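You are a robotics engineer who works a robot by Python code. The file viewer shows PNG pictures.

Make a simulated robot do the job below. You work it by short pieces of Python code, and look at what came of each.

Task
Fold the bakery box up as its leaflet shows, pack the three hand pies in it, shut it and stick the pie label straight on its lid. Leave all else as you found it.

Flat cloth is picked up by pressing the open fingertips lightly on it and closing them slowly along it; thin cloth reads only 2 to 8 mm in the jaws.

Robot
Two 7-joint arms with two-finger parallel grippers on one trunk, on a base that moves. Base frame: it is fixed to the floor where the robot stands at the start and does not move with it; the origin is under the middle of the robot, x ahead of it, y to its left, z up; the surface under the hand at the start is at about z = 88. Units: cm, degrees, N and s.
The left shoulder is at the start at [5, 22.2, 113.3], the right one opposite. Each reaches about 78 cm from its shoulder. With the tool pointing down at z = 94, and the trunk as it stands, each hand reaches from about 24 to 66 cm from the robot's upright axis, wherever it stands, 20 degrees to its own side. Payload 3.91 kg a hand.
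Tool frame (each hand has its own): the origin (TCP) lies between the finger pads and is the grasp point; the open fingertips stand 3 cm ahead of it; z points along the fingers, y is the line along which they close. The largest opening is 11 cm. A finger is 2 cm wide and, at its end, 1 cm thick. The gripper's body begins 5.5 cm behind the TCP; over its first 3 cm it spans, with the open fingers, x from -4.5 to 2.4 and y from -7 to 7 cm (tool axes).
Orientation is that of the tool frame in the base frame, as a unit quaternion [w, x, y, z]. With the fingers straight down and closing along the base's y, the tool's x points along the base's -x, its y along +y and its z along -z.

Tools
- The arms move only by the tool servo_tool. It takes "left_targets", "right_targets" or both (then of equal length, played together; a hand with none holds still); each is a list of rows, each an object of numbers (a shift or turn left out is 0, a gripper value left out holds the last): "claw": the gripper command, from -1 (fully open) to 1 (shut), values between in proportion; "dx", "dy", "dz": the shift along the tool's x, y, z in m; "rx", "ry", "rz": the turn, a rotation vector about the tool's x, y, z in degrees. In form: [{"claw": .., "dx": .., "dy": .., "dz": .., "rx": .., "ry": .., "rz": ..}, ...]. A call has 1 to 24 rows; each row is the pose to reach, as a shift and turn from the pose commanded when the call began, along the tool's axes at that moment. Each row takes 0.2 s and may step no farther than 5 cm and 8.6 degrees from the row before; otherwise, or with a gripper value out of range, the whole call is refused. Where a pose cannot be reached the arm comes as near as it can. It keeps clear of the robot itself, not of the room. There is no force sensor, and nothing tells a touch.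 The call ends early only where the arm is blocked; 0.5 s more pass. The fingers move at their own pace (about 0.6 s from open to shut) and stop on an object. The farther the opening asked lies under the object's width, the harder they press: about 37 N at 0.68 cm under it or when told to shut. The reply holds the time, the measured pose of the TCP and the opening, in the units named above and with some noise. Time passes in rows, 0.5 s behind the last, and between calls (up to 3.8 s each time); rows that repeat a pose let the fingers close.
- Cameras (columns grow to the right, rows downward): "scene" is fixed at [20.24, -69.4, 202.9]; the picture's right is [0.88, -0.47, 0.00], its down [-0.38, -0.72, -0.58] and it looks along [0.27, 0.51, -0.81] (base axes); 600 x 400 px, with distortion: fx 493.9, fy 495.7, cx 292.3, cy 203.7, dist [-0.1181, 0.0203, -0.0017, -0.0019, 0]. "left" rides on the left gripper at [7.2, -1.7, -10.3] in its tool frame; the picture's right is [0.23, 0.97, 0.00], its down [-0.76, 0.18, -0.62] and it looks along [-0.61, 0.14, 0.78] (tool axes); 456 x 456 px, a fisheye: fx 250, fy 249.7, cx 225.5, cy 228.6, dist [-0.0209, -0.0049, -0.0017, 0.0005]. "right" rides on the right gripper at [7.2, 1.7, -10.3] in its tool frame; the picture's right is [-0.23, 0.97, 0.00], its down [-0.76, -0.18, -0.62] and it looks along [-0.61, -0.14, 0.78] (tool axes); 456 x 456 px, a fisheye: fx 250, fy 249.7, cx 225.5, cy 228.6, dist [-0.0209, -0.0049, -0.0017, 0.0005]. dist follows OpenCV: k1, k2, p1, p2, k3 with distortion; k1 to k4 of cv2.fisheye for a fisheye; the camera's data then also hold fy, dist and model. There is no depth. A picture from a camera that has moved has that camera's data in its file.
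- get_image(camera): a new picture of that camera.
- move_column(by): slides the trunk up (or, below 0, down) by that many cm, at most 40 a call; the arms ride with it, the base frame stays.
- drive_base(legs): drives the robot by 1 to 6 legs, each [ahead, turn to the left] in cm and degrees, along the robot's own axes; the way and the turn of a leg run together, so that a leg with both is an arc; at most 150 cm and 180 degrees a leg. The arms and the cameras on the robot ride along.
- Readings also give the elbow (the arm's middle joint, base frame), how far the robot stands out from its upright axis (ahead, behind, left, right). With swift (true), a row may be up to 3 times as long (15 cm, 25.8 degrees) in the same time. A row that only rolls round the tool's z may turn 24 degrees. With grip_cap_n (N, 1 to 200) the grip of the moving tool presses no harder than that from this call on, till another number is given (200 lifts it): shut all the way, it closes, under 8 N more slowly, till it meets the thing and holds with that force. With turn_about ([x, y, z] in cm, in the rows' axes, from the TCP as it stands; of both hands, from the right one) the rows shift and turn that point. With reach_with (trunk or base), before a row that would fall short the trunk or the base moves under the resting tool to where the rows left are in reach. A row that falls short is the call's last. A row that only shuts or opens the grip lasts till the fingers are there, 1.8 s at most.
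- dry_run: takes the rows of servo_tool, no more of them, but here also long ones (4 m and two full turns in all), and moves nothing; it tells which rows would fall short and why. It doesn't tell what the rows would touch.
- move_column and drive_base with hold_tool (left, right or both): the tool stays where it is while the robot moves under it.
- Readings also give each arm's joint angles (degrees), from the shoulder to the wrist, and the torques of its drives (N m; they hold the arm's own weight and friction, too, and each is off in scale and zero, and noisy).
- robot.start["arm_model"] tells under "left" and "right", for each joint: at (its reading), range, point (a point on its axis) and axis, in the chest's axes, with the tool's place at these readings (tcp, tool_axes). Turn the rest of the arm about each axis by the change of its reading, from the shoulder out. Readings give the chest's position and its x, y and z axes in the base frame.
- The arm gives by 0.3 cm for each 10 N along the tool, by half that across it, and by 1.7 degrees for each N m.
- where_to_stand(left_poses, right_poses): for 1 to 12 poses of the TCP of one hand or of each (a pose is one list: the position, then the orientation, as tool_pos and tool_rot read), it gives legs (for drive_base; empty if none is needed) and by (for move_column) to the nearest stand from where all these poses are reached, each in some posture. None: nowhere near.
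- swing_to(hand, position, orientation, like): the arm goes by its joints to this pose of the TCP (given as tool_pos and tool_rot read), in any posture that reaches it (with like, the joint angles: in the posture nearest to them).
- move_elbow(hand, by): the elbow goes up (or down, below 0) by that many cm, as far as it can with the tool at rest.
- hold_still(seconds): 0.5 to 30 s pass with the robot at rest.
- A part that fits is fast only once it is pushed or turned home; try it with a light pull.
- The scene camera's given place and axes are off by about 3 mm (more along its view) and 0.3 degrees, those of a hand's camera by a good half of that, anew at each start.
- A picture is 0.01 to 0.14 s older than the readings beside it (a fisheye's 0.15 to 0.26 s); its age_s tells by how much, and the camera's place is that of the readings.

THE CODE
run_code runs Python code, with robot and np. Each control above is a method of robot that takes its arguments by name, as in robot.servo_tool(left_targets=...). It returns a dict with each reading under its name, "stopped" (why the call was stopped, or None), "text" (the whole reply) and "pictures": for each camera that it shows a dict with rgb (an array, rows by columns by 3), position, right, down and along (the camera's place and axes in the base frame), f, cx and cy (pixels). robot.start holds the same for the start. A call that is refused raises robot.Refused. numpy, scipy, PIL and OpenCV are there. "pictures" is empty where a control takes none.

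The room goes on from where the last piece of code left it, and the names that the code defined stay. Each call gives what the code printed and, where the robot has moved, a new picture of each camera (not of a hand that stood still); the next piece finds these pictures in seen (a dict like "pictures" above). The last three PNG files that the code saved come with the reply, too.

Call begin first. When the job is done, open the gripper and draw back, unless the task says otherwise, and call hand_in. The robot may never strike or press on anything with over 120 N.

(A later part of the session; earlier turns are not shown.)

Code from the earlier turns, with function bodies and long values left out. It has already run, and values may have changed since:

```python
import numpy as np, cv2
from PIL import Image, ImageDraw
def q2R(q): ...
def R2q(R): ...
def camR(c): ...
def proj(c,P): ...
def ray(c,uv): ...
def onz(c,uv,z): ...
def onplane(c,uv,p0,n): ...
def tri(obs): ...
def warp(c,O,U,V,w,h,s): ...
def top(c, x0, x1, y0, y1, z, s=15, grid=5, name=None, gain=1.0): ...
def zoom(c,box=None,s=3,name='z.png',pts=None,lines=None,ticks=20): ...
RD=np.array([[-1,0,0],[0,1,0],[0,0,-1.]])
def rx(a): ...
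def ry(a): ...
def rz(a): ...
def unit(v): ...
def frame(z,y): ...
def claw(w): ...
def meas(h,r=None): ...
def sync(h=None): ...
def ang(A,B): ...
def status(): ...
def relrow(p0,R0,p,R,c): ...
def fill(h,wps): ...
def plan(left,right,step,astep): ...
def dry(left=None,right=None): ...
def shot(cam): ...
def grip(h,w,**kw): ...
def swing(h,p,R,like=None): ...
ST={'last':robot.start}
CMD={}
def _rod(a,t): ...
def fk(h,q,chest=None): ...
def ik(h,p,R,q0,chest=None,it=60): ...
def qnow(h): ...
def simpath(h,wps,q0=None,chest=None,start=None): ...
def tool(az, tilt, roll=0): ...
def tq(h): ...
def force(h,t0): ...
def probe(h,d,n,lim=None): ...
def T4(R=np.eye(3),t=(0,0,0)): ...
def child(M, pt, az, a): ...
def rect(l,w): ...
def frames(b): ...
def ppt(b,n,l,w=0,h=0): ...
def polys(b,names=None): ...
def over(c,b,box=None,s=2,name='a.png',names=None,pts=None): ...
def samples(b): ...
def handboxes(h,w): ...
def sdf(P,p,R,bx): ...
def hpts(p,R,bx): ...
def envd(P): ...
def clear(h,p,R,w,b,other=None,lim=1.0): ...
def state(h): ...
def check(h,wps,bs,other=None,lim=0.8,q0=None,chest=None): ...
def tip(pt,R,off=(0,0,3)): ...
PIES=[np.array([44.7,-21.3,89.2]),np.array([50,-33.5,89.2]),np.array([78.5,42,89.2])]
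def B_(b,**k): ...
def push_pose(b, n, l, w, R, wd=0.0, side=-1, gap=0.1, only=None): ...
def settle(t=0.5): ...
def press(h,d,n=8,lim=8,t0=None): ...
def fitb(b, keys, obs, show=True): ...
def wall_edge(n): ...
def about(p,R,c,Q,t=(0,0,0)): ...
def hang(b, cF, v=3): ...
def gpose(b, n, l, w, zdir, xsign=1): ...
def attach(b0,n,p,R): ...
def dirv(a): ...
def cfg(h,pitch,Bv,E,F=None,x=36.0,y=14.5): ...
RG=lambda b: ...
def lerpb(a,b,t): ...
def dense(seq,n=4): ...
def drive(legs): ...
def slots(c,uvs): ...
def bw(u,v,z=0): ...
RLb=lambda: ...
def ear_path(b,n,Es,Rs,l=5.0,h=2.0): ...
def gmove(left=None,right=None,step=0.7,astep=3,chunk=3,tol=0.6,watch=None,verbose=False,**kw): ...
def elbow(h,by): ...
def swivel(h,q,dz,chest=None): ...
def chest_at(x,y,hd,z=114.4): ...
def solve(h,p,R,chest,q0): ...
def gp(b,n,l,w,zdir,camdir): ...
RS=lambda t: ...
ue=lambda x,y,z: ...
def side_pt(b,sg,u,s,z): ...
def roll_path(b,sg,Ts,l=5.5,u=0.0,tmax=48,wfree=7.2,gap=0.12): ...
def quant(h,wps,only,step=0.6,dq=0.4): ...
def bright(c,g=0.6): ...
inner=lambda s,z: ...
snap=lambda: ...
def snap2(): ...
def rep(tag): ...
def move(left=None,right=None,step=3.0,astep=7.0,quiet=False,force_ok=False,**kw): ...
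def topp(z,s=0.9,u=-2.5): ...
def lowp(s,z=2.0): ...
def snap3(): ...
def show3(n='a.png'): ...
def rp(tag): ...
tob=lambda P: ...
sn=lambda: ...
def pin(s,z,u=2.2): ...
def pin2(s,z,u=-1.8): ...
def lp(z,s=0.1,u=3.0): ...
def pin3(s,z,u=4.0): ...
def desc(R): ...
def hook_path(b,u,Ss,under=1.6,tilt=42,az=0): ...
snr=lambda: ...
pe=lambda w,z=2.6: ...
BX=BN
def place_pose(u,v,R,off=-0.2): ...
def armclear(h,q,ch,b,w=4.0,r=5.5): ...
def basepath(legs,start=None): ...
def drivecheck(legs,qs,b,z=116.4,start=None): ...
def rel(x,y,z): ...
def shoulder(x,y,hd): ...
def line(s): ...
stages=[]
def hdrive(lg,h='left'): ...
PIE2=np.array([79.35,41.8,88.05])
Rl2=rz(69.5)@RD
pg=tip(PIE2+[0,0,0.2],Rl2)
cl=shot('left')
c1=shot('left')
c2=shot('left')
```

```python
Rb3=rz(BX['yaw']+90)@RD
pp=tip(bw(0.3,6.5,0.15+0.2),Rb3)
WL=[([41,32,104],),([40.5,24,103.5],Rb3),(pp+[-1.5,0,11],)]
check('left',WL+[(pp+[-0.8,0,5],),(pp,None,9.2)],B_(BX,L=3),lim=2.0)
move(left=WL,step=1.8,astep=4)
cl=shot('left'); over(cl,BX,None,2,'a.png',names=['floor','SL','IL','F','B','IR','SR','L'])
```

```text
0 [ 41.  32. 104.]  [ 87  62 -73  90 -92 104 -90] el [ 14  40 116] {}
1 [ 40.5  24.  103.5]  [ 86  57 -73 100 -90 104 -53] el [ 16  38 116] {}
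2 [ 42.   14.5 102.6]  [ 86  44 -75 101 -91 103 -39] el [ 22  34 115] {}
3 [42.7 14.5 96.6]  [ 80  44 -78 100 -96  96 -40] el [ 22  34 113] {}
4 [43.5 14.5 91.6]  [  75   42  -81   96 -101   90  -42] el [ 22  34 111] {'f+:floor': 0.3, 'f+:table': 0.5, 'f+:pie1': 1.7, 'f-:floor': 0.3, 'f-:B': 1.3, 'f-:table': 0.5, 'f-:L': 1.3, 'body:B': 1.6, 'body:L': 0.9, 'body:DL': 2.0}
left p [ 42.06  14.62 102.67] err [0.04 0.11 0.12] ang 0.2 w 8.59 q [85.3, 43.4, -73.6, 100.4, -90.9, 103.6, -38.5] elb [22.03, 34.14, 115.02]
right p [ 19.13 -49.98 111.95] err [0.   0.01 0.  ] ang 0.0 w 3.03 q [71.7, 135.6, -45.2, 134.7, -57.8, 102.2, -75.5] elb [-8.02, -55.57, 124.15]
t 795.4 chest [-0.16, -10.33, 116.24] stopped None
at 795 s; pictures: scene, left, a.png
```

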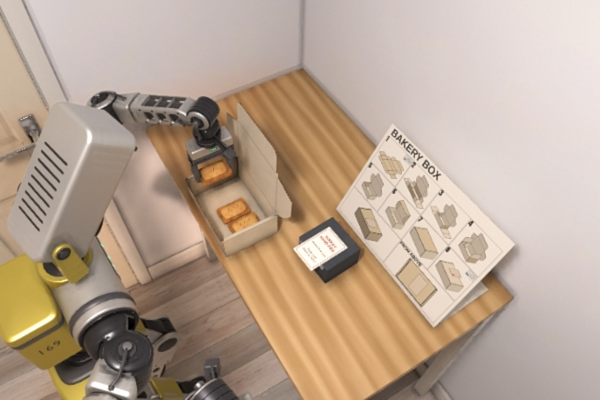

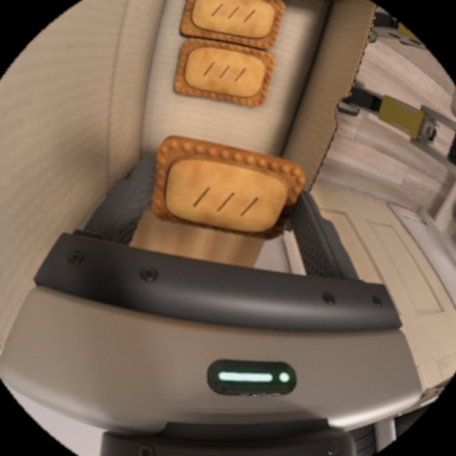

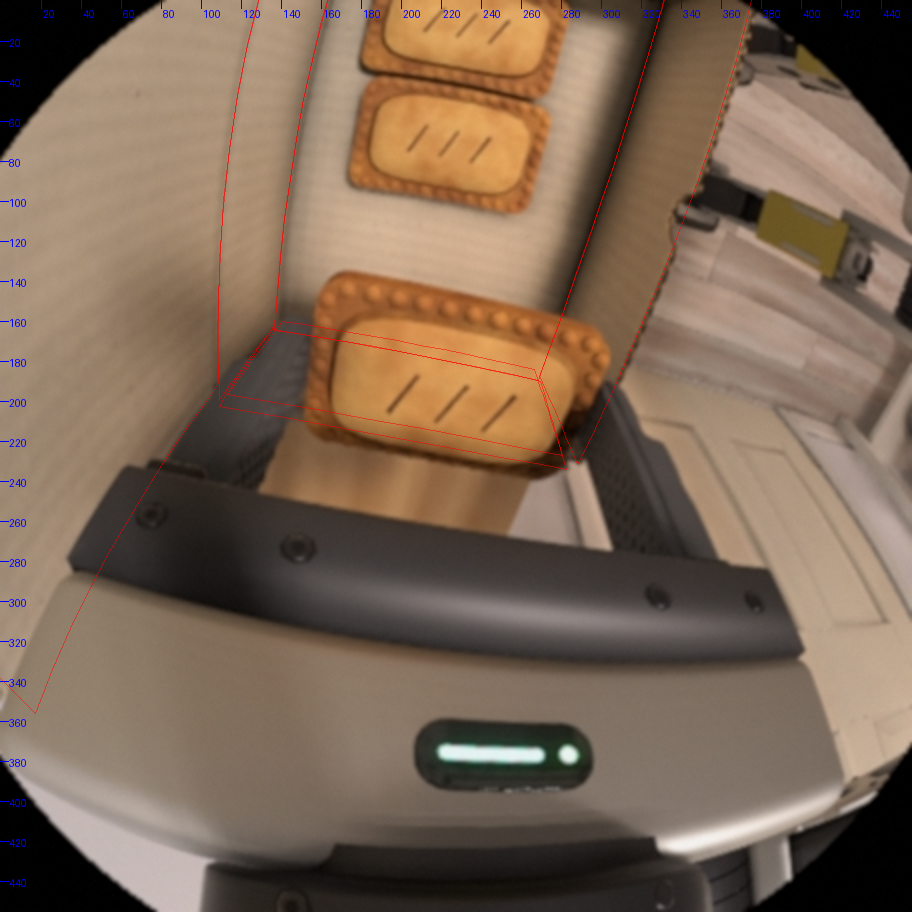

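```python
p,R=meas('left'); Mi=np.linalg.inv(frames(BX)['floor'][0]); tobox=lambda P:(np.c_[np.atleast_2d(P),np.ones(len(np.atleast_2d(P)))]@Mi.T)[:,:3]
E=onz(cl,[(232,145.5),(205,229)],p[2]-3+0.45); print(((E-p)@R).round(2)); off=((E-p)@R)[:,0].mean()
nb=tobox(onz(cl,[(215,99.5)],89.0)); print(nb, off)
vv=nb[0,1]+0.35+2.8+off
pp=tip(bw(0.3,vv,0.15+0.2),Rb3); print(vv)
ok=gmove(left=[(pp+[-0.7,0,5],),(pp+[0,0,0.03],)],step=0.8,chunk=3,tol=0.4)
if ok:
    move(left=[(None,None,9.2),(None,None,9.2),(None,None,9.2)],quiet=True); print(ST['last']['left_gripper_width'])
    move(left=[(pp+[-0.05,0,2],),(pp+[-0.7,0,5],),(pp+[-1.5,0,12],),(pp+[-2.5,-4,16],)],step=1.2)
cl=shot('left'); top(cl,33,54,-6,22,89.1,s=30,grid=2,name='a.png')
```

```text
[[ 3.12 -0.2   2.55]
 [-2.83 -0.56  2.55]]
[[0.50492456 3.02473889 0.8       ]] 0.14782126807440266
6.322560157632804
done, worst lag 0.33
9.18
left p [ 40.95  10.34 107.59] err [-0.07  0.01  0.04] ang 0.2 w 9.18 q [98.4, 38.5, -80.6, 100.3, -80.6, 103.1, -31.5] elb [23.73, 32.38, 119.87]
right p [ 19.13 -49.99 111.95] err [0. 0. 0.] ang 0.0 w 3.03 q [71.6, 135.4, -44.3, 134.3, -57.3, 102.9, -75.4] elb [-8.0, -56.06, 123.69]
t 805.1 chest [-0.15, -10.13, 115.81] stopped None
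at 805 s; pictures: scene, left, a.png
```

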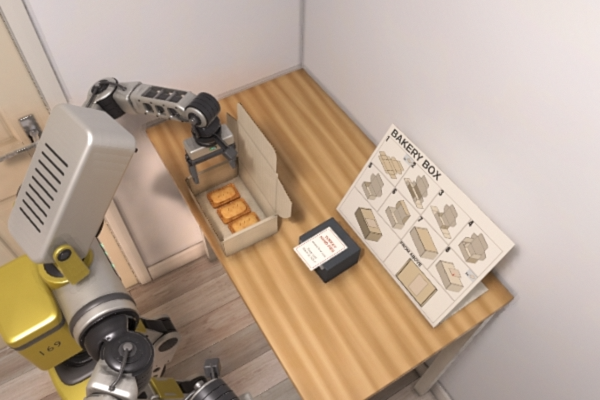

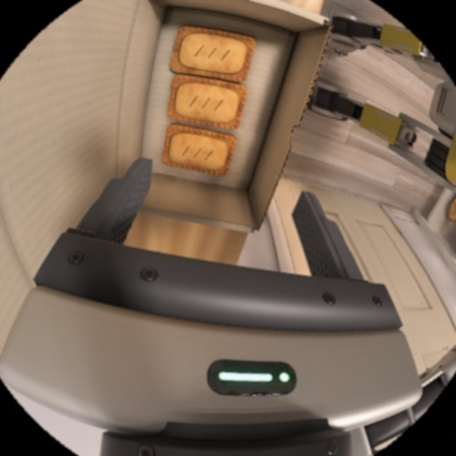

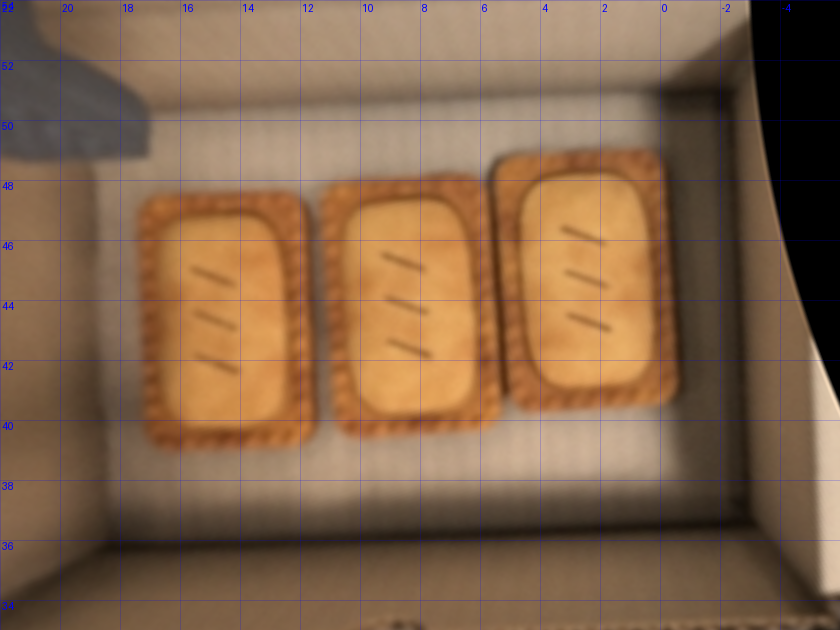

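```python
PIES=[bw(1.0,-5.6,1.2),bw(0.4,0.3,1.2),bw(0.3,6.4,1.2)]
WL=[([38,18,110],None,4),([40,34,118],tool(-90,50),4),([47,35,120],tool(-90,85),6)]
check('left',WL,BX,lim=3)
WR=[([30,-38,114],rz(-70)@RD,4),([42,-22,118],tool(90,50),4),([48,-20,120],tool(90,85),6)]
check('right',WR,BX,lim=3)
```

```text
0 [ 38.  18. 110.]  [101  52 -78 105 -78 108 -39] el [ 18  37 120] {}
1 [ 40.  34. 118.]  [105  60 -83  52 -42 115 -83] el [ 15  39 120] {'wrist:wall': -0.9}
2 [ 47.  35. 120.] IKERR 2.9 [ 99  48 -97  25   0 115 -87] el [ 20  36 119] {'wrist:wall': -4.7}
0 [ 30. -38. 114.]  [ 12 112  18 129 -54  98 -60] el [ 11 -59 128] {}
1 [ 42. -22. 118.]  [-26 122  37 108 -18  57 -61] el [ 20 -55 130] {}
2 [ 48. -20. 120.]  [-56 118  56  98  12  52 -92] el [ 24 -55 124] {}
at 805 s; pictures: none, as the robot has not moved
```

```python
def swingcheck(h,p,R,like,b):
    q1,e,el=solve(h,np.array(p,float),R,None,like); q0=qnow(h); print(q1.round(),'e %.2f'%e,el.round())
    mn={}
    for t in np.linspace(0,1,13):
        for k,d in armclear(h,q0+(q1-q0)*t,None,b).items(): mn[k]=min(mn.get(k,99),d)
    print({k:d for k,d in mn.items() if d<12}); return q1
pR=np.array([36,-26,114.]); RR_=tool(90,40)
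q1=swingcheck('right',pR,RR_,[110,45,-100,105,-60,50,-30],BX)
check('right',[([44,-24,116],tool(90,60),4),([48,-22,116],tool(90,85),8)],BX,lim=3,q0=q1)
```

```text
[120.  79. -95. 122. -48.  74. -36.] e 0.00 [ 18. -59. 120.]
{}
0 [ 44. -24. 116.]  [111  72 -96 106 -33  62 -56] el [ 22 -58 119] {}
1 [ 48. -22. 116.]  [ 94  69 -91  98  -6  54 -84] el [ 24 -57 117] {}
at 805 s; pictures: none, as the robot has not moved
```

```python
move(left=[([36,18,112],None,4)],quiet=True)
swing('right',pR,RR_,like=q1)
move(right=[([40,-24,112],tool(90,70),9),([42,-24,106],tool(90,100),9)])
cr=shot('right'); over(cr,BX,None,2,'a.png',names=['F','B','L','T','DL','DR','KR','KL'])
cs=shot('scene'); over(cs,BX,(170,90,320,270),5,'b.png',names=['F','B','L','T','DL','DR','KR','KL'])
```

```text
left p [ 35.95  18.03 111.96] err [-0.05  0.03 -0.04] ang 0.1 w 3.99 q [107.1, 54.1, -82.0, 107.8, -73.2, 107.5, -38.0] elb [17.09, 37.78, 121.88]
right p [ 36.04 -25.94 114.04] err [0.04 0.06 0.04] ang 0.3 w 3.03 q [91.2, 77.2, -64.1, 122.3, -52.6, 78.8, -32.0] elb [19.89, -58.79, 117.13]
t 808.8 chest [-0.17, -10.18, 116.07] stopped None
left p [ 35.96  18.04 111.96] err [-0.04  0.04 -0.04] ang 0.1 w 3.99 q [107.1, 54.2, -82.0, 107.8, -73.1, 107.5, -38.0] elb [16.91, 37.8, 121.79]
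right p [ 41.91 -23.91 105.93] err [-0.09  0.09 -0.07] ang 0.2 w 8.96 q [48.6, 74.5, -67.6, 105.9, 7.3, 56.4, -114.5] elb [18.86, -58.63, 109.87]
t 811.2 chest [-0.15, -10.18, 116.07] stopped None
at 811 s; pictures: scene, right, left, a.png, b.png
```

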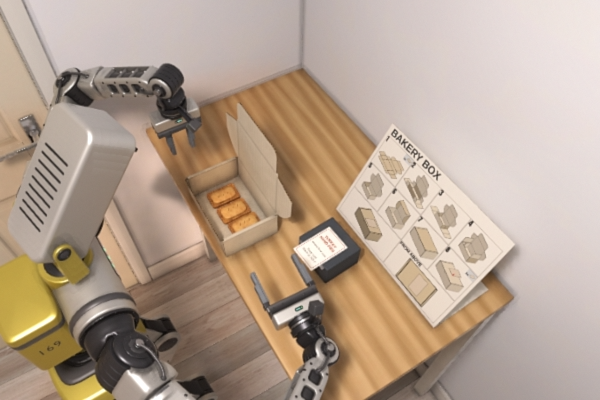

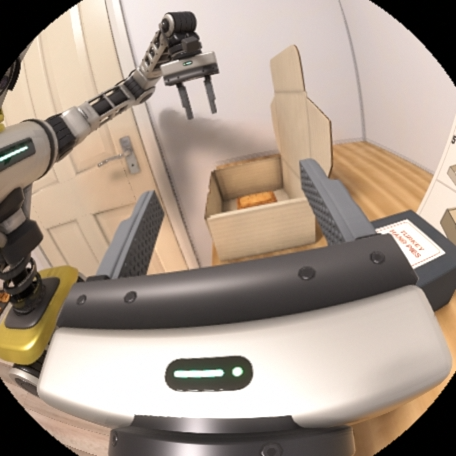

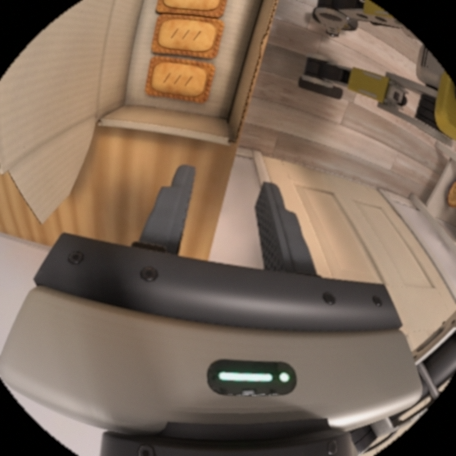

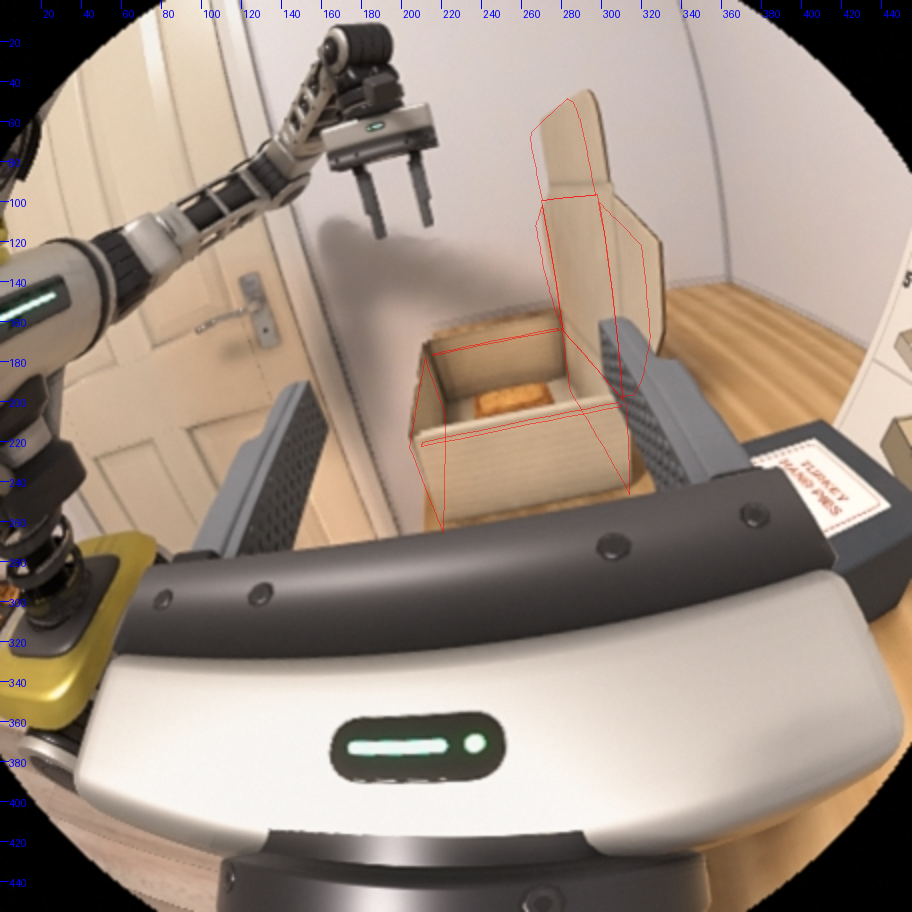

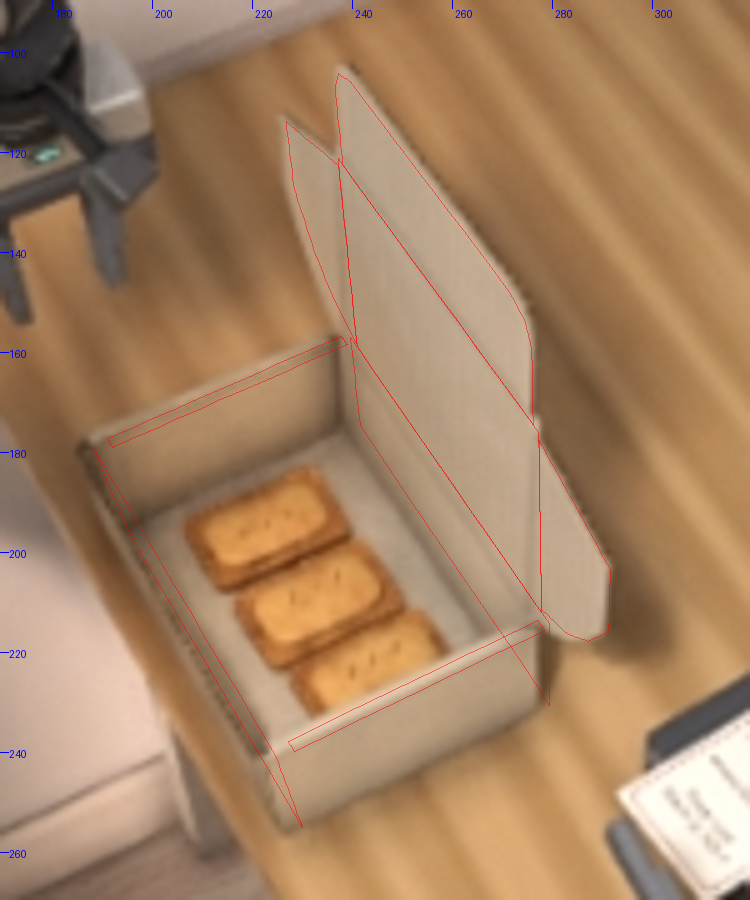

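```python
settle(1.0)
cr=shot('right'); over(cr,BX,(190,30,350,280),4,'a.png',names=['F','B','L','T','DL','DR','KR','KL'])
cl=shot('left'); over(cl,BX,(0,0,300,260),3.2,'b.png',names=['F','B','L','T','DL','DR','KR','KL'])
```

```text
at 812 s; pictures: scene, a.png, b.png
```

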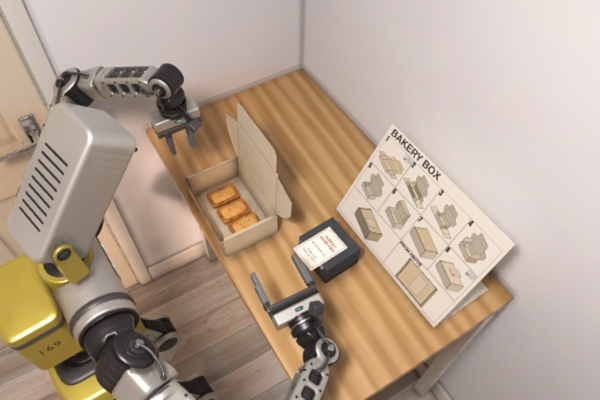

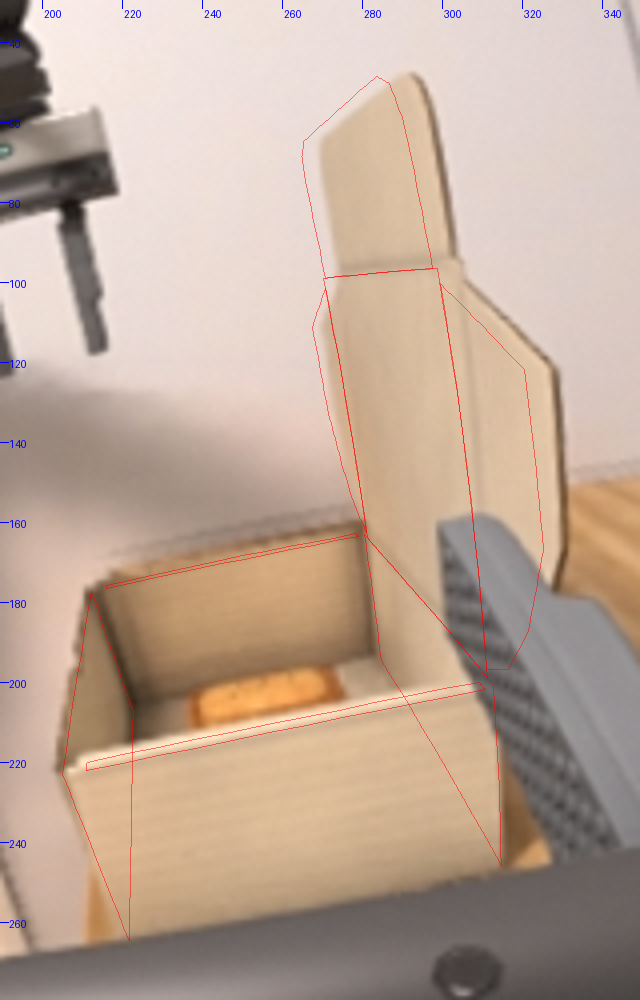

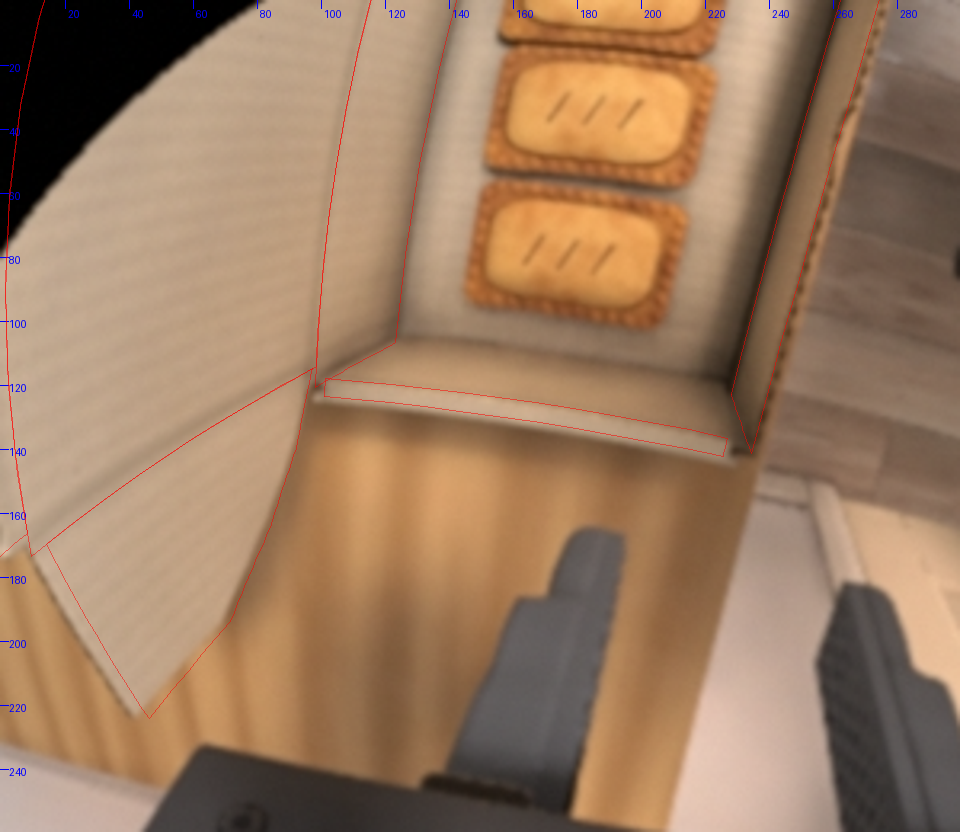

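```python
obs=[(cr,(304.5,95),'L',(14.85,-10.65)),(cr,(274,97),'L',(14.85,10.65)),(cr,(328,121.5),'DR',(6.8,11.9)),(cr,(300,70),'T',(0,-10.1),(5.4,-10.1)),(cr,(205,221),'F',(7.85,11.45)),(cr,(211.5,177),'F',(7.85,-11.45)),
     (cr,(280,160.5),'B',(7.85,11.45)),(cr,(314,245),'floor',(7.75,-11.9)),(cl,(42,223),'DL',(6.8,-11.9)),(cl,(72,194),'DL',(6.8,-6.7)),(cl,(235.5,141),'F',(7.85,-11.45)),(cl,(123,105.5),'floor',(7.45,10.95))]
BX=fitb(B_(BX,T=0,DL=0,DR=0),['x','y','yaw','F','B','L','T','DR','DL'],obs)
def flap_path(b,sg,As,q=9.0,l=5.0):
    n='DL' if sg>0 else 'DR'; out=[]
    for a in As:
        az=np.interp(a,[0,45,100,150],[102,90,62,38]); R=tool(-sg*az+b['yaw'],38)
        bb=B_(b,**{n:a}); out.append((bb,push_pose(bb,n,l,-sg*q,R,gap=0.15),R))
    return out
As=[-12,0,15,30,45,60,75,90,105,120,132,142]
def tuckhold(b,sg,v=4.0,tilt=35,l=3.6):
    M=frames(b)['T'][0]; R=tool(-sg*90+b['yaw'],tilt); R=rz(b['yaw'])@ry(-(b['B']+b['L']+b['T']-90))@rz(-b['yaw'])@R
    return tip(ppt(b,'T',l,sg*v),R),R
for sg,h,ho in ((-1,'right','left'),(1,'left','right')):
    print('flap',sg); ph,Rh_=tuckhold(BX,-sg); FP=flap_path(BX,sg,As)
    check(ho,[(ph+[0,0,7],Rh_,4),(ph,Rh_,0.3)],BX,other=(FP[0][1],FP[0][2],0),lim=2)
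    check(h,[(p,R,0) for b,p,R in FP],[f[0] for f in FP],other=(ph,Rh_,0.3),lim=1.5)
```

```text
{'x': 43.44, 'y': 8.12, 'yaw': 2.48, 'F': 85.27, 'B': 89.54, 'L': -4.42, 'T': 0.78, 'DR': -2.18, 'DL': 1.8} res [ 0.3  1.2  0.3  1.7  0.   0.   0.  -0.4  1.8  0.5  0.3 -0.   2.6  2.   1.8  0.7  1.1 -1.2  0.6 -0.8  1.5  1.6 -1.2]
flap -1
0 [ 52.5  14.2 123.9]  [110  19 -75  29 -61 113 -68] el [ 27  24 127] {}
1 [ 52.5  14.2 116.9]  [101  29 -75  47 -61 103 -64] el [ 26  28 122] {'f+:T': 0.1, 'f-:T': 0.1}
0 [ 55.2  -8.5 107.2]  [ 98  25 -91  63 -52  76 -62] el [ 36 -39 120] {'f+:DR': 0.9, 'f-:DR': -0.5}
1 [ 54.3  -8.9 107.3]  [ 98  27 -92  66 -52  75 -61] el [ 36 -40 120] {'f+:DR': 1.1, 'f-:DR': -0.1}
2 [ 53.   -9.2 107.4]  [ 99  31 -93  74 -53  70 -54] el [ 35 -42 120] {'f+:DR': 1.1, 'f-:DR': 0.2}
3 [ 51.5  -9.1 107.5]  [100  34 -94  82 -55  65 -47] el [ 35 -43 121] {'f+:DR': 1.0, 'f-:DR': 0.2}
4 [ 50.1  -8.7 107.6]  [102  36 -95  88 -58  61 -39] el [ 34 -44 121] {'f+:DR': 0.9, 'f-:DR': 0.3}
5 [ 48.7  -7.9 107.7]  [106  37 -99  96 -63  54 -25] el [ 34 -45 122] {'f+:DR': 0.8, 'f-:DR': 0.3}
6 [ 47.6  -6.7 107.8]  [ 110   37 -103  101  -69   49  -10] el [ 33 -45 124] {'f+:DR': 0.7, 'f-:DR': 0.3}
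7 [ 46.8  -5.4 107.8]  [ 114   34 -107  105  -76   45    7] el [ 33 -43 126] {'f+:DR': 0.6, 'f-:DR': 0.3}
8 [ 46.3  -3.8 107.8]  [ 118   30 -110  107  -83   43   24] el [ 33 -42 128] {'f+:DR': 0.5, 'f-:DR': 0.3}
9 [ 46.4  -2.3 107.8]  [ 120   25 -112  107  -89   42   39] el [ 33 -39 129] {'f+:DR': 0.3, 'f-:DR': 0.3}
10 [ 46.7  -1.1 107.8]  [ 121   21 -113  105  -93   44   49] el [ 33 -37 130] {'f+:DR': 0.2, 'f-:DR': 0.2}
11 [ 47.   -0.3 107.7]  [ 122   18 -114  104  -95   45   56] el [ 33 -36 131] {'f+:DR': 0.2, 'f-:DR': 0.3}
flap 1
0 [ 53.    2.8 123.9]  [116  -2 -93  31 -44  88 -43] el [ 34 -25 129] {}
1 [ 53.    2.8 116.9]  [111   6 -96  49 -46  76 -40] el [ 36 -29 126] {'f+:T': 0.1, 'f-:T': 0.1}
0 [ 53.7  25.7 107.2] IKERR 0.8 [  96   18  -78    2  -70  115 -114] el [ 28  27 119] {'f+:DL': -0.5, 'f-:DL': 0.9}
1 [ 52.8  26.  107.3]  [  95   22  -77    8  -69  114 -111] el [ 29  25 119] {'f+:DL': -0.1, 'f-:DL': 1.1}
2 [ 51.4  26.2 107.4] IKERR 1.3 [  97   19 -138    2   -9  115 -112] el [ 29  25 118] {'f+:DL': 0.2, 'f-:DL': 1.1}
3 [ 50.   26.  107.5] IKERR 2.8 [  98   20 -147    4    0  115 -109] el [ 29  25 118] {'f+:DL': 0.2, 'f-:DL': 1.0}
4 [ 48.6  25.4 107.6] IKERR 4.5 [  99   21 -146    6    0  115 -106] el [ 28  26 119] {'f+:DL': 0.3, 'f-:DL': 0.9}
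5 [ 47.3  24.5 107.7] IKERR 6.7 [  98   21 -145    4    0  115 -100] el [ 29  26 119] {'f+:DL': 0.3, 'f-:DL': 0.8}
6 [ 46.3  23.3 107.8] IKERR 8.9 [  98   20 -144    2    0  115  -93] el [ 29  25 118] {'f+:DL': 0.3, 'f-:DL': 0.7}
7 [ 45.6  21.8 107.8] IKERR 10.9 [  98   19 -140    2   -4  115  -86] el [ 29  25 119] {'f+:DL': 0.3, 'f-:DL': 0.6}
8 [ 45.3  20.3 107.8] IKERR 12.6 [ 97  17 -55   2 -89 114 -77] el [ 29  23 121] {'f+:DL': 0.3, 'f-:DL': 0.5}
9 [ 45.5  18.7 107.8] IKERR 13.9 [ 98  15 -55   2 -90 112 -69] el [ 30  22 121] {'f+:DL': 0.3, 'f-:DL': 0.3}
10 [ 45.9  17.6 107.8] IKERR 14.7 [ 98  13 -56   2 -91 110 -63] el [ 30  21 122] {'f+:DL': 0.2, 'f-:DL': 0.2}
11 [ 46.3  16.8 107.7] IKERR 15.2 [ 99  11 -57   2 -93 108 -57] el [ 30  20 122] {'f+:DL': 0.3, 'f-:DL': 0.2}
at 812 s; pictures: none, as the robot has not moved
```

```python
ph,Rh_=tuckhold(BX,+1); FP=flap_path(BX,-1,As)
WL=[([38,20,122],tool(-90,25),4),(ph+[0,2,7],Rh_,4),(ph,Rh_,4)]
check('left',WL,BX,lim=2.5)
WR=[([46,-24,112],tool(90,60),0),(FP[0][1]+[0.5,-8,3],FP[0][2],0),(FP[0][1]+[0.5,0,0],)]
check('right',WR,BX,other=(ph,Rh_,4),lim=2.5)
move(left=WL[:2],right=WR[:2],step=2.5,astep=6)
settle(0.5)
cl=shot('left'); over(cl,BX,None,2,'b.png',names=['F','B','L','T','DL','DR','KR','KL'])
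cr=shot('right'); over(cr,BX,None,2,'a.png',names=['F','B','L','T','DL','DR','KR','KL'])
```

```text
0 [ 38.  20. 122.]  [110  55 -73  86 -56 109 -51] el [ 16  38 123] {}
1 [ 52.5  16.2 123.9]  [111  19 -78  23 -61 115 -72] el [ 27  24 127] {}
2 [ 52.5  14.2 116.9]  [102  29 -76  47 -60 103 -64] el [ 26  28 122] {'f+:T': 2.0, 'f-:T': 2.0}
0 [ 46. -24. 112.]  [ 84  70 -72 103 -42  64 -56] el [ 23 -57 115] {}
1 [ 55.7 -16.5 110.2]  [ 95  34 -80  64 -58  87 -64] el [ 35 -43 119] {}
2 [ 55.7  -8.5 107.2]  [ 92  24 -81  60 -60  80 -61] el [ 37 -38 118] {'f+:DR': 2.3, 'f-:DR': 1.0}
left p [ 52.5   16.38 123.94] err [-0.05  0.14  0.05] ang 0.2 w 3.99 q [111.6, 18.2, -76.6, 21.4, -62.1, 115.8, -72.8] elb [27.33, 23.85, 126.83]
right p [ 55.74 -16.45 110.17] err [ 0.05  0.04 -0.02] ang 0.2 w 3.86 q [95.8, 33.8, -81.4, 63.1, -56.3, 86.8, -64.4] elb [34.91, -42.78, 118.58]
t 815.6 chest [-0.14, -10.3, 115.91] stopped None
at 817 s; pictures: scene, right, left, b.png, a.png
```

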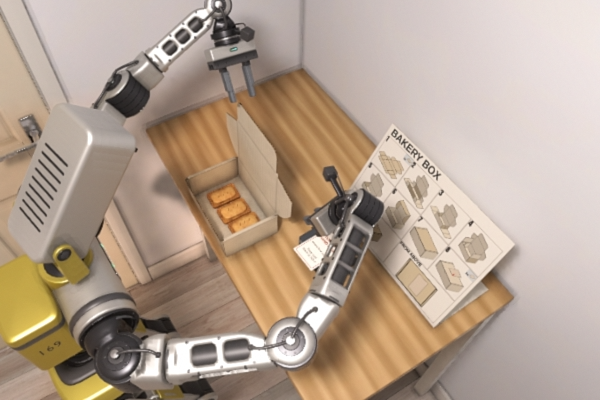

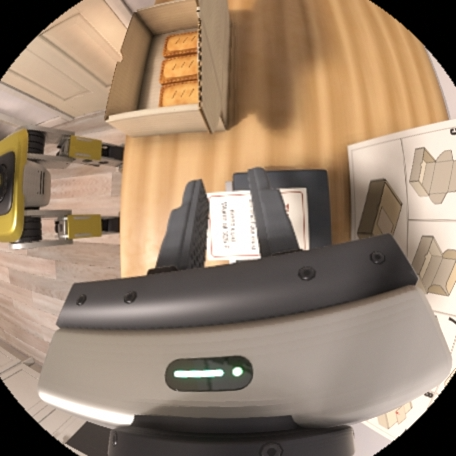

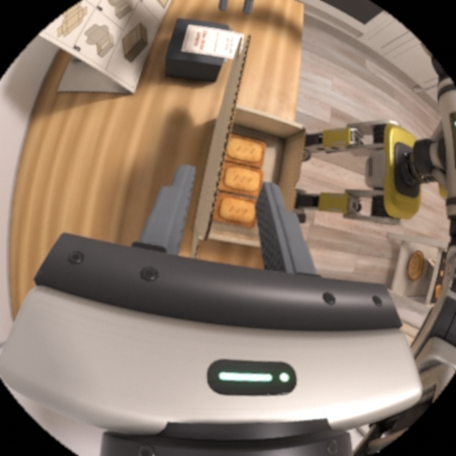

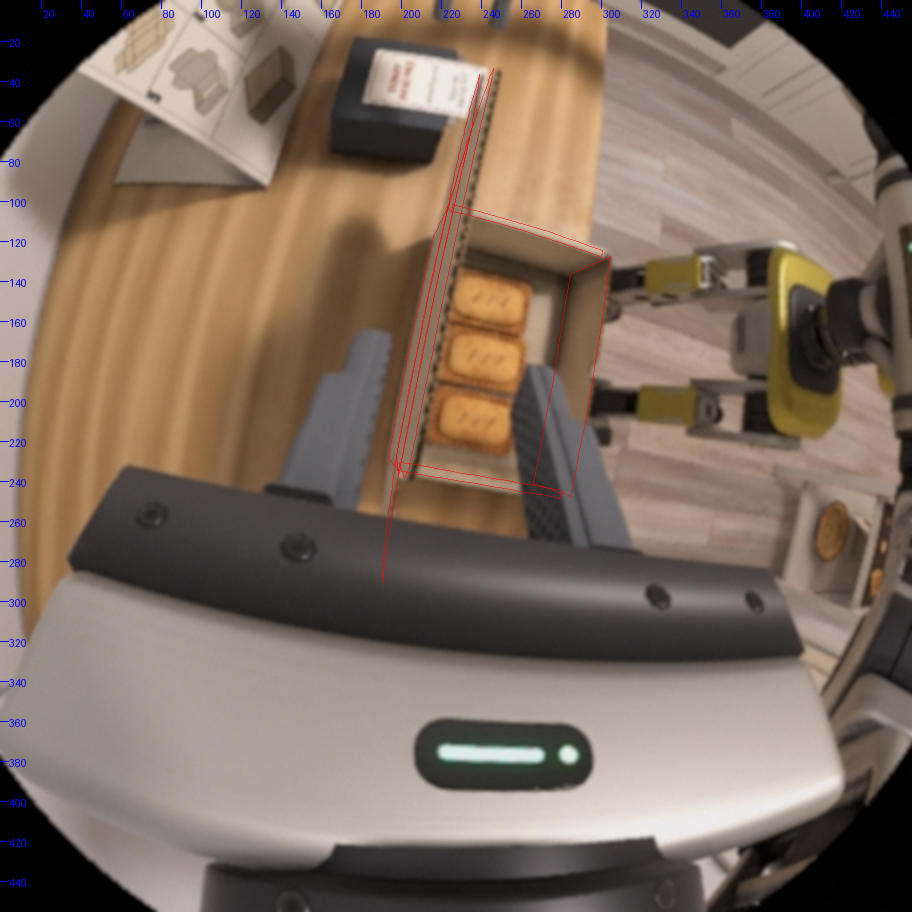

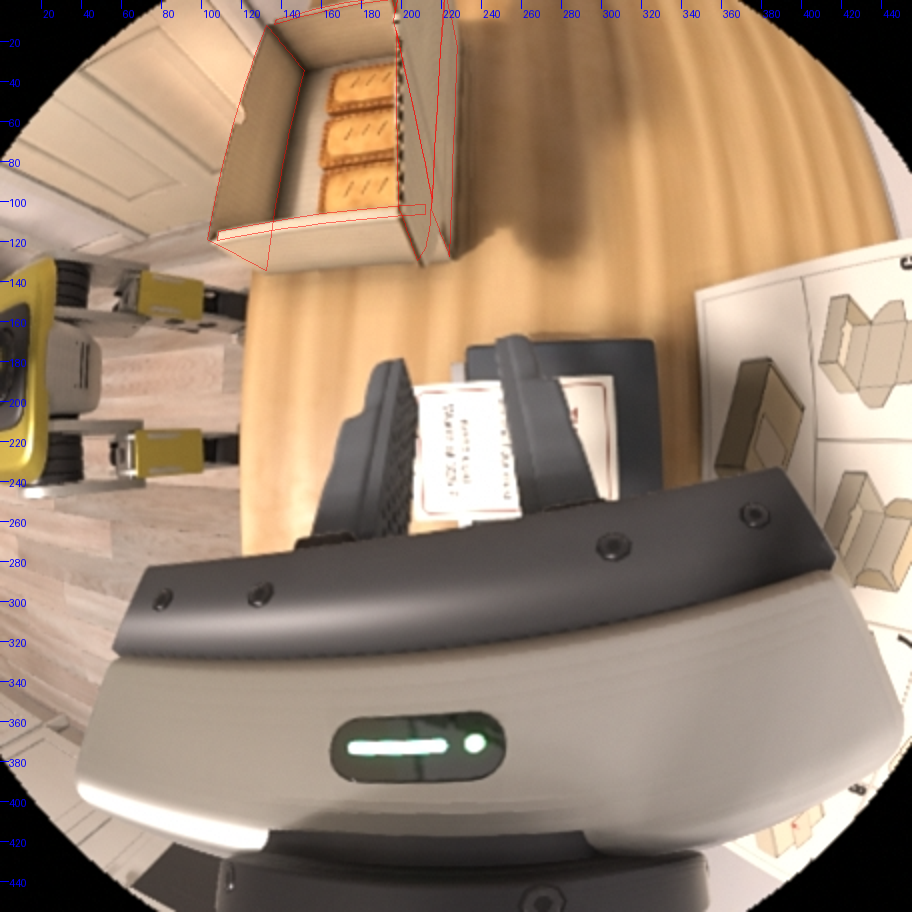

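```python
grip('right',0,grip_cap_n=20)
move(left=[(ph+[-0.1,0,0],Rh_,4)],step=1.5,quiet=True)
grip('left',0,grip_cap_n=20); settle(0.5); print(ST['last']['left_gripper_width'],ST['last']['right_gripper_width'])
move(right=WR[2:],step=1.5,quiet=True)
ok=gmove(right=[(p,R,0) for b,p,R in FP[:8]],step=0.6,astep=4,chunk=4)
settle(0.3)
cl=shot('left'); over(cl,FP[7][0],(120,0,340,260),3.5,'b.png',names=['F','B','L','DR','KR','KL'])
```

```text
right width 0.0
left width 0.27
0.27 0.0
done, worst lag 0.49
Traceback (most recent call last):
  File "code173", line 6, in <module>
    settle(0.3)
    ~~~~~~^^^^^
Refused: 0.3 is not a number from 0.5 to 30
at 831 s; pictures: scene, right, left
```

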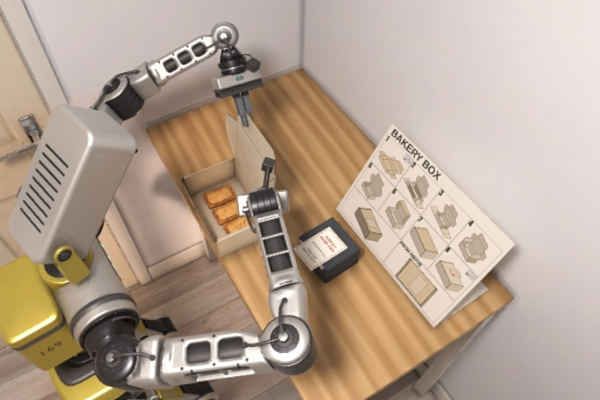

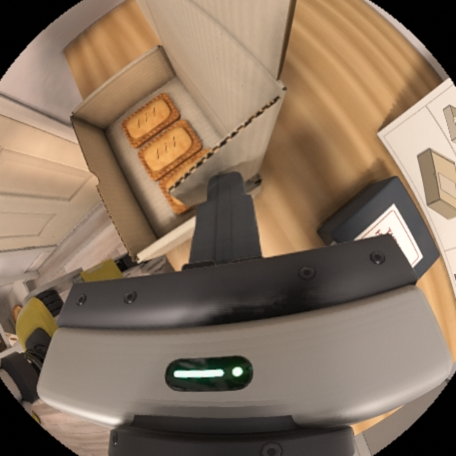

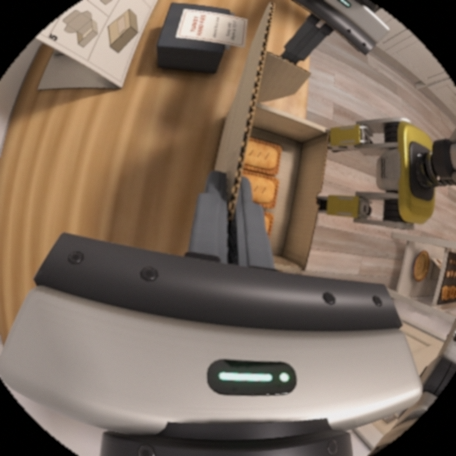

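```python
settle(0.5)
cl=shot('left'); over(cl,FP[7][0],(200,0,350,280),3.5,'b.png',names=['F','B','L','T','DR','KR','KL'])
cr=shot('right'); over(cr,FP[7][0],(50,0,320,280),3.3,'a.png',names=['F','B','L','T','DR','KR','KL'])
```

```text
at 831 s; pictures: scene, b.png, a.png
```

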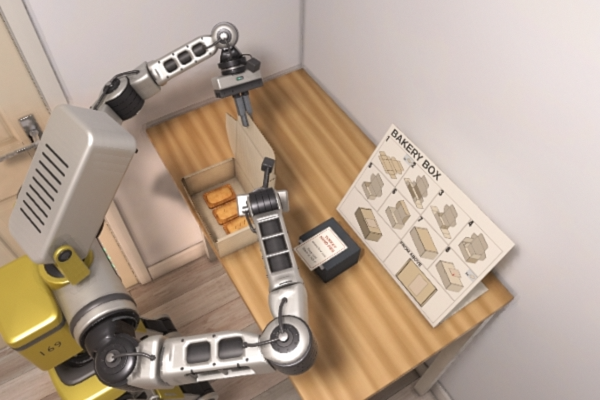

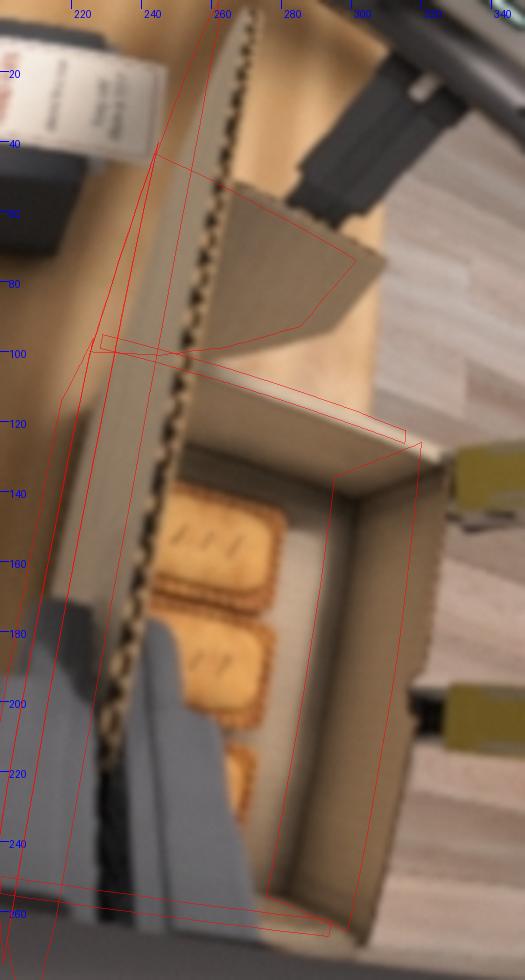

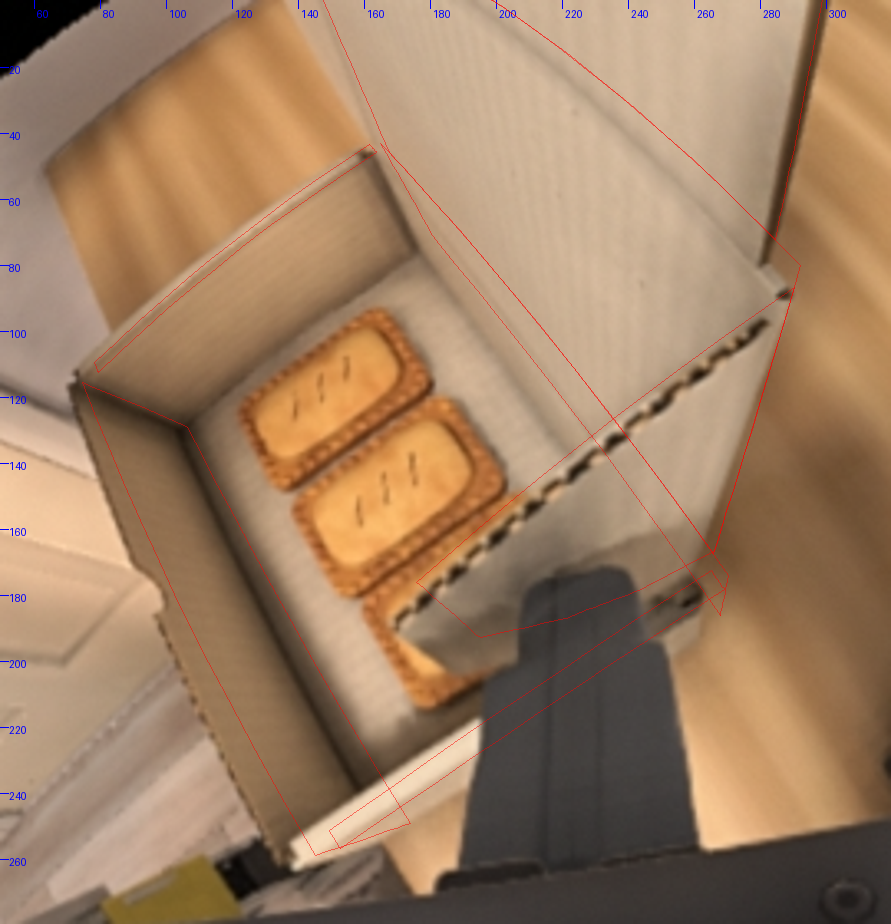

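```python
obs=[(cr,(71.5,113),'F',(7.85,-11.45)),(cr,(134,261),'F',(7.85,11.45)),(cr,(106,128.5),'floor',(-7.45,10.95)),(cr,(177,76),'floor',(7.45,10.95)),(cr,(289,89),'L',(14.85,-10.65)),(cr,(169.5,189),'DR',(6.8,11.9)),
 (cl,(310,74),'DR',(6.8,11.9)),(cl,(294.5,93.5),'DR',(6.8,6.7)),(cl,(301,142),'floor',(-7.45,-10.95)),(cl,(327.5,133),'F',(7.85,11.45)),(cl,(304,268),'F',(7.85,-11.45))]
b2=fitb(FP[7][0],['x','y','yaw','L','DR'],obs)
status()
```

```text
{'x': 42.42, 'y': 8.26, 'yaw': -0.07, 'L': -8.58, 'DR': 85.8} res [-0.3  2.5 -1.   0.3 -1.2  1.8  2.6  0.8 -1.2  0.4 -1.3 -1.  -2.1 -2.5 -0.6 -1.9 -0.4  0.8 -0.4 -0.9 -3.3  1.2]
left p [ 52.46  14.29 117.07] err [0.01 0.05 0.18] ang 1.0 w 0.23 q [103.4, 27.9, -78.3, 45.3, -58.1, 104.0, -65.3] elb [26.36, 27.81, 122.36]
right p [ 46.81  -5.46 107.84] err [ 0.05 -0.09  0.03] ang 0.3 w 0.0 q [105.0, 35.6, -95.1, 105.0, -82.4, 52.5, 8.5] elb [34.06, -44.03, 122.32]
t 831.2 chest [-0.11, -10.32, 115.67] stopped None
at 831 s; pictures: none, as the robot has not moved
```

```python
BX=b2
FP=flap_path(BX,-1,[88,100,112,122,130,138])
ok=gmove(right=[(p,R,0) for b,p,R in FP],step=0.6,astep=4,chunk=4)
settle(2)
cl=shot('left'); over(cl,FP[-1][0],(200,0,350,280),3.5,'b.png',names=['F','B','L','T','DR','KR','KL'])
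cr=shot('right'); over(cr,FP[-1][0],None,2,'a.png',names=['F','B','L','T','DR','KR','KL'])
```

```text
done, worst lag 0.19
at 838 s; pictures: scene, right, b.png, a.png
```

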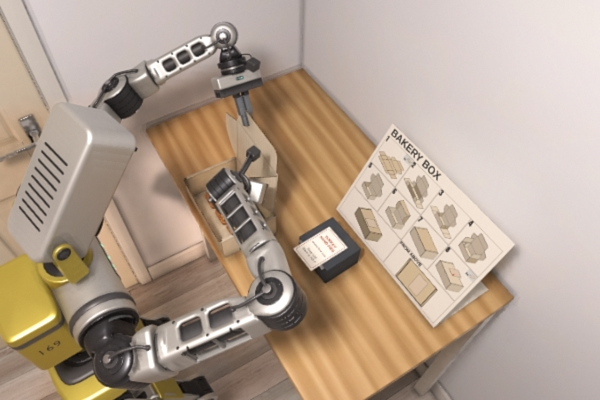

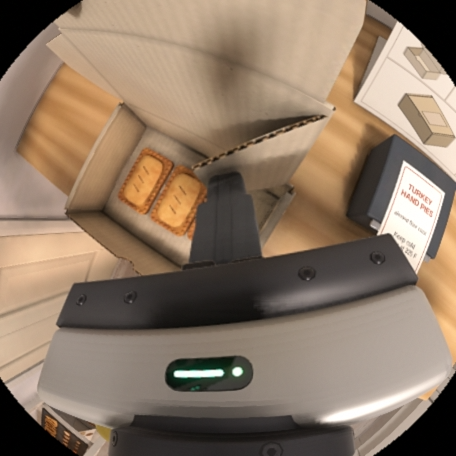

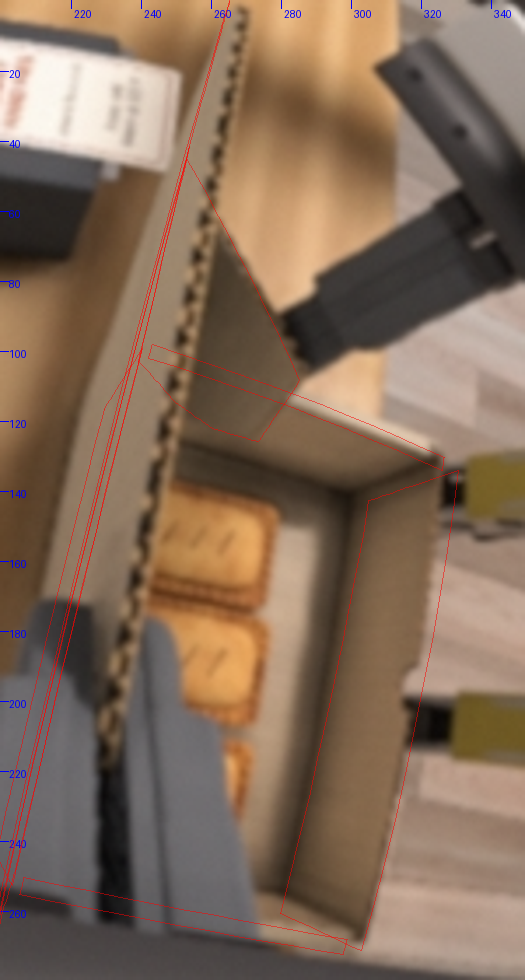

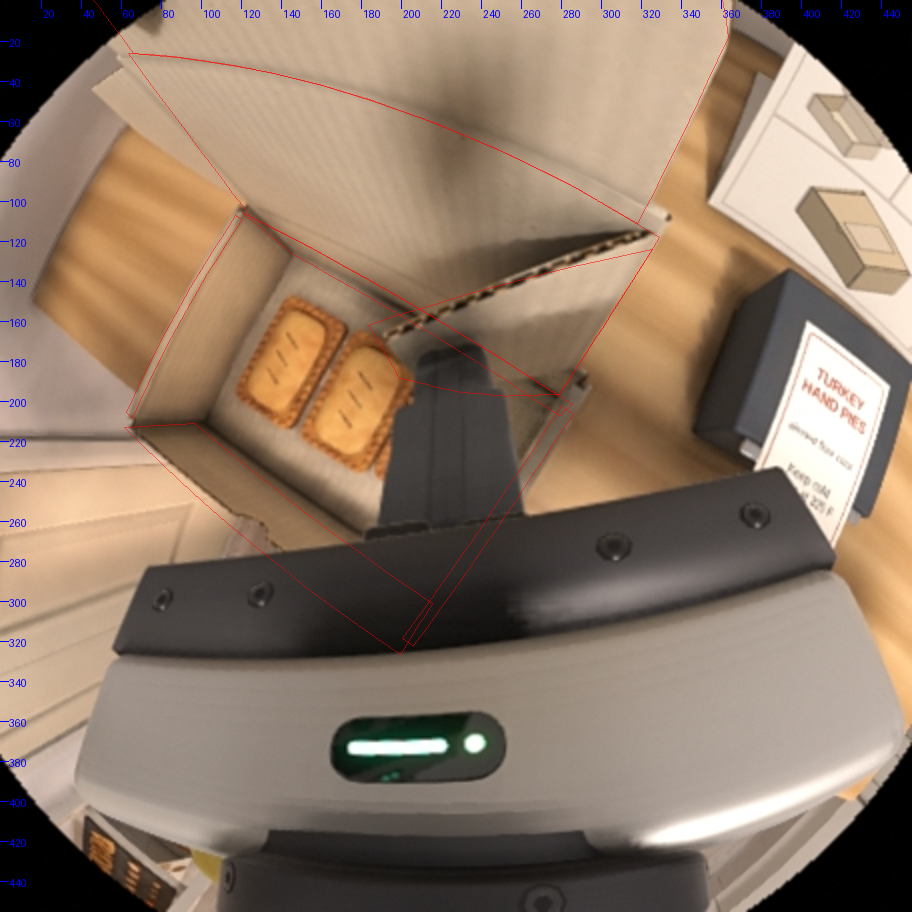

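```python
obs=[(cr,(65,213.5),'F',(7.85,-11.45)),(cr,(102,211),'floor',(-7.45,10.95)),(cr,(145,126),'floor',(7.45,10.95)),(cr,(334,108),'L',(14.85,-10.65)),(cr,(57,29),'L',(14.85,10.65)),(cr,(191.5,166.5),'DR',(6.8,11.9)),(cr,(290,186),'B',(7.85,-11.45)),
 (cl,(285.5,108),'DR',(6.8,11.9)),(cl,(299.5,140.5),'floor',(-7.45,-10.95)),(cl,(326,131),'F',(7.85,11.45)),(cl,(302,269),'F',(7.85,-11.45))]
b2=fitb(FP[-1][0],['x','y','yaw','L','DR'],obs)
FPb=flap_path(b2,-1,[115,100,85,68,55])
move(right=[(p,R,0) for b,p,R in FPb],step=0.8,astep=5,quiet=True); settle(1.5)
cl=shot('left'); over(cl,B_(b2,DR=85),(200,0,350,280),3.5,'b.png',names=['F','B','L','T','DR','KR','KL'])
cr=shot('right'); over(cr,B_(b2,DR=85),(50,0,320,280),3.3,'a.png',names=['F','B','L','T','DR','KR','KL'])
```

```text
{'x': 43.26, 'y': 8.09, 'yaw': 2.32, 'L': -5.37, 'DR': 133.32} res [-0.1 -0.5  0.4  0.7  3.8  0.5 -4.  -0.8  1.7  0.3 -0.8 -0.3  1.3  3.9 -0.3 -2.6 -1.1 -0.4 -1.6 -2.6 -0.2 -1.4]
at 842 s; pictures: scene, right, b.png, a.png
```

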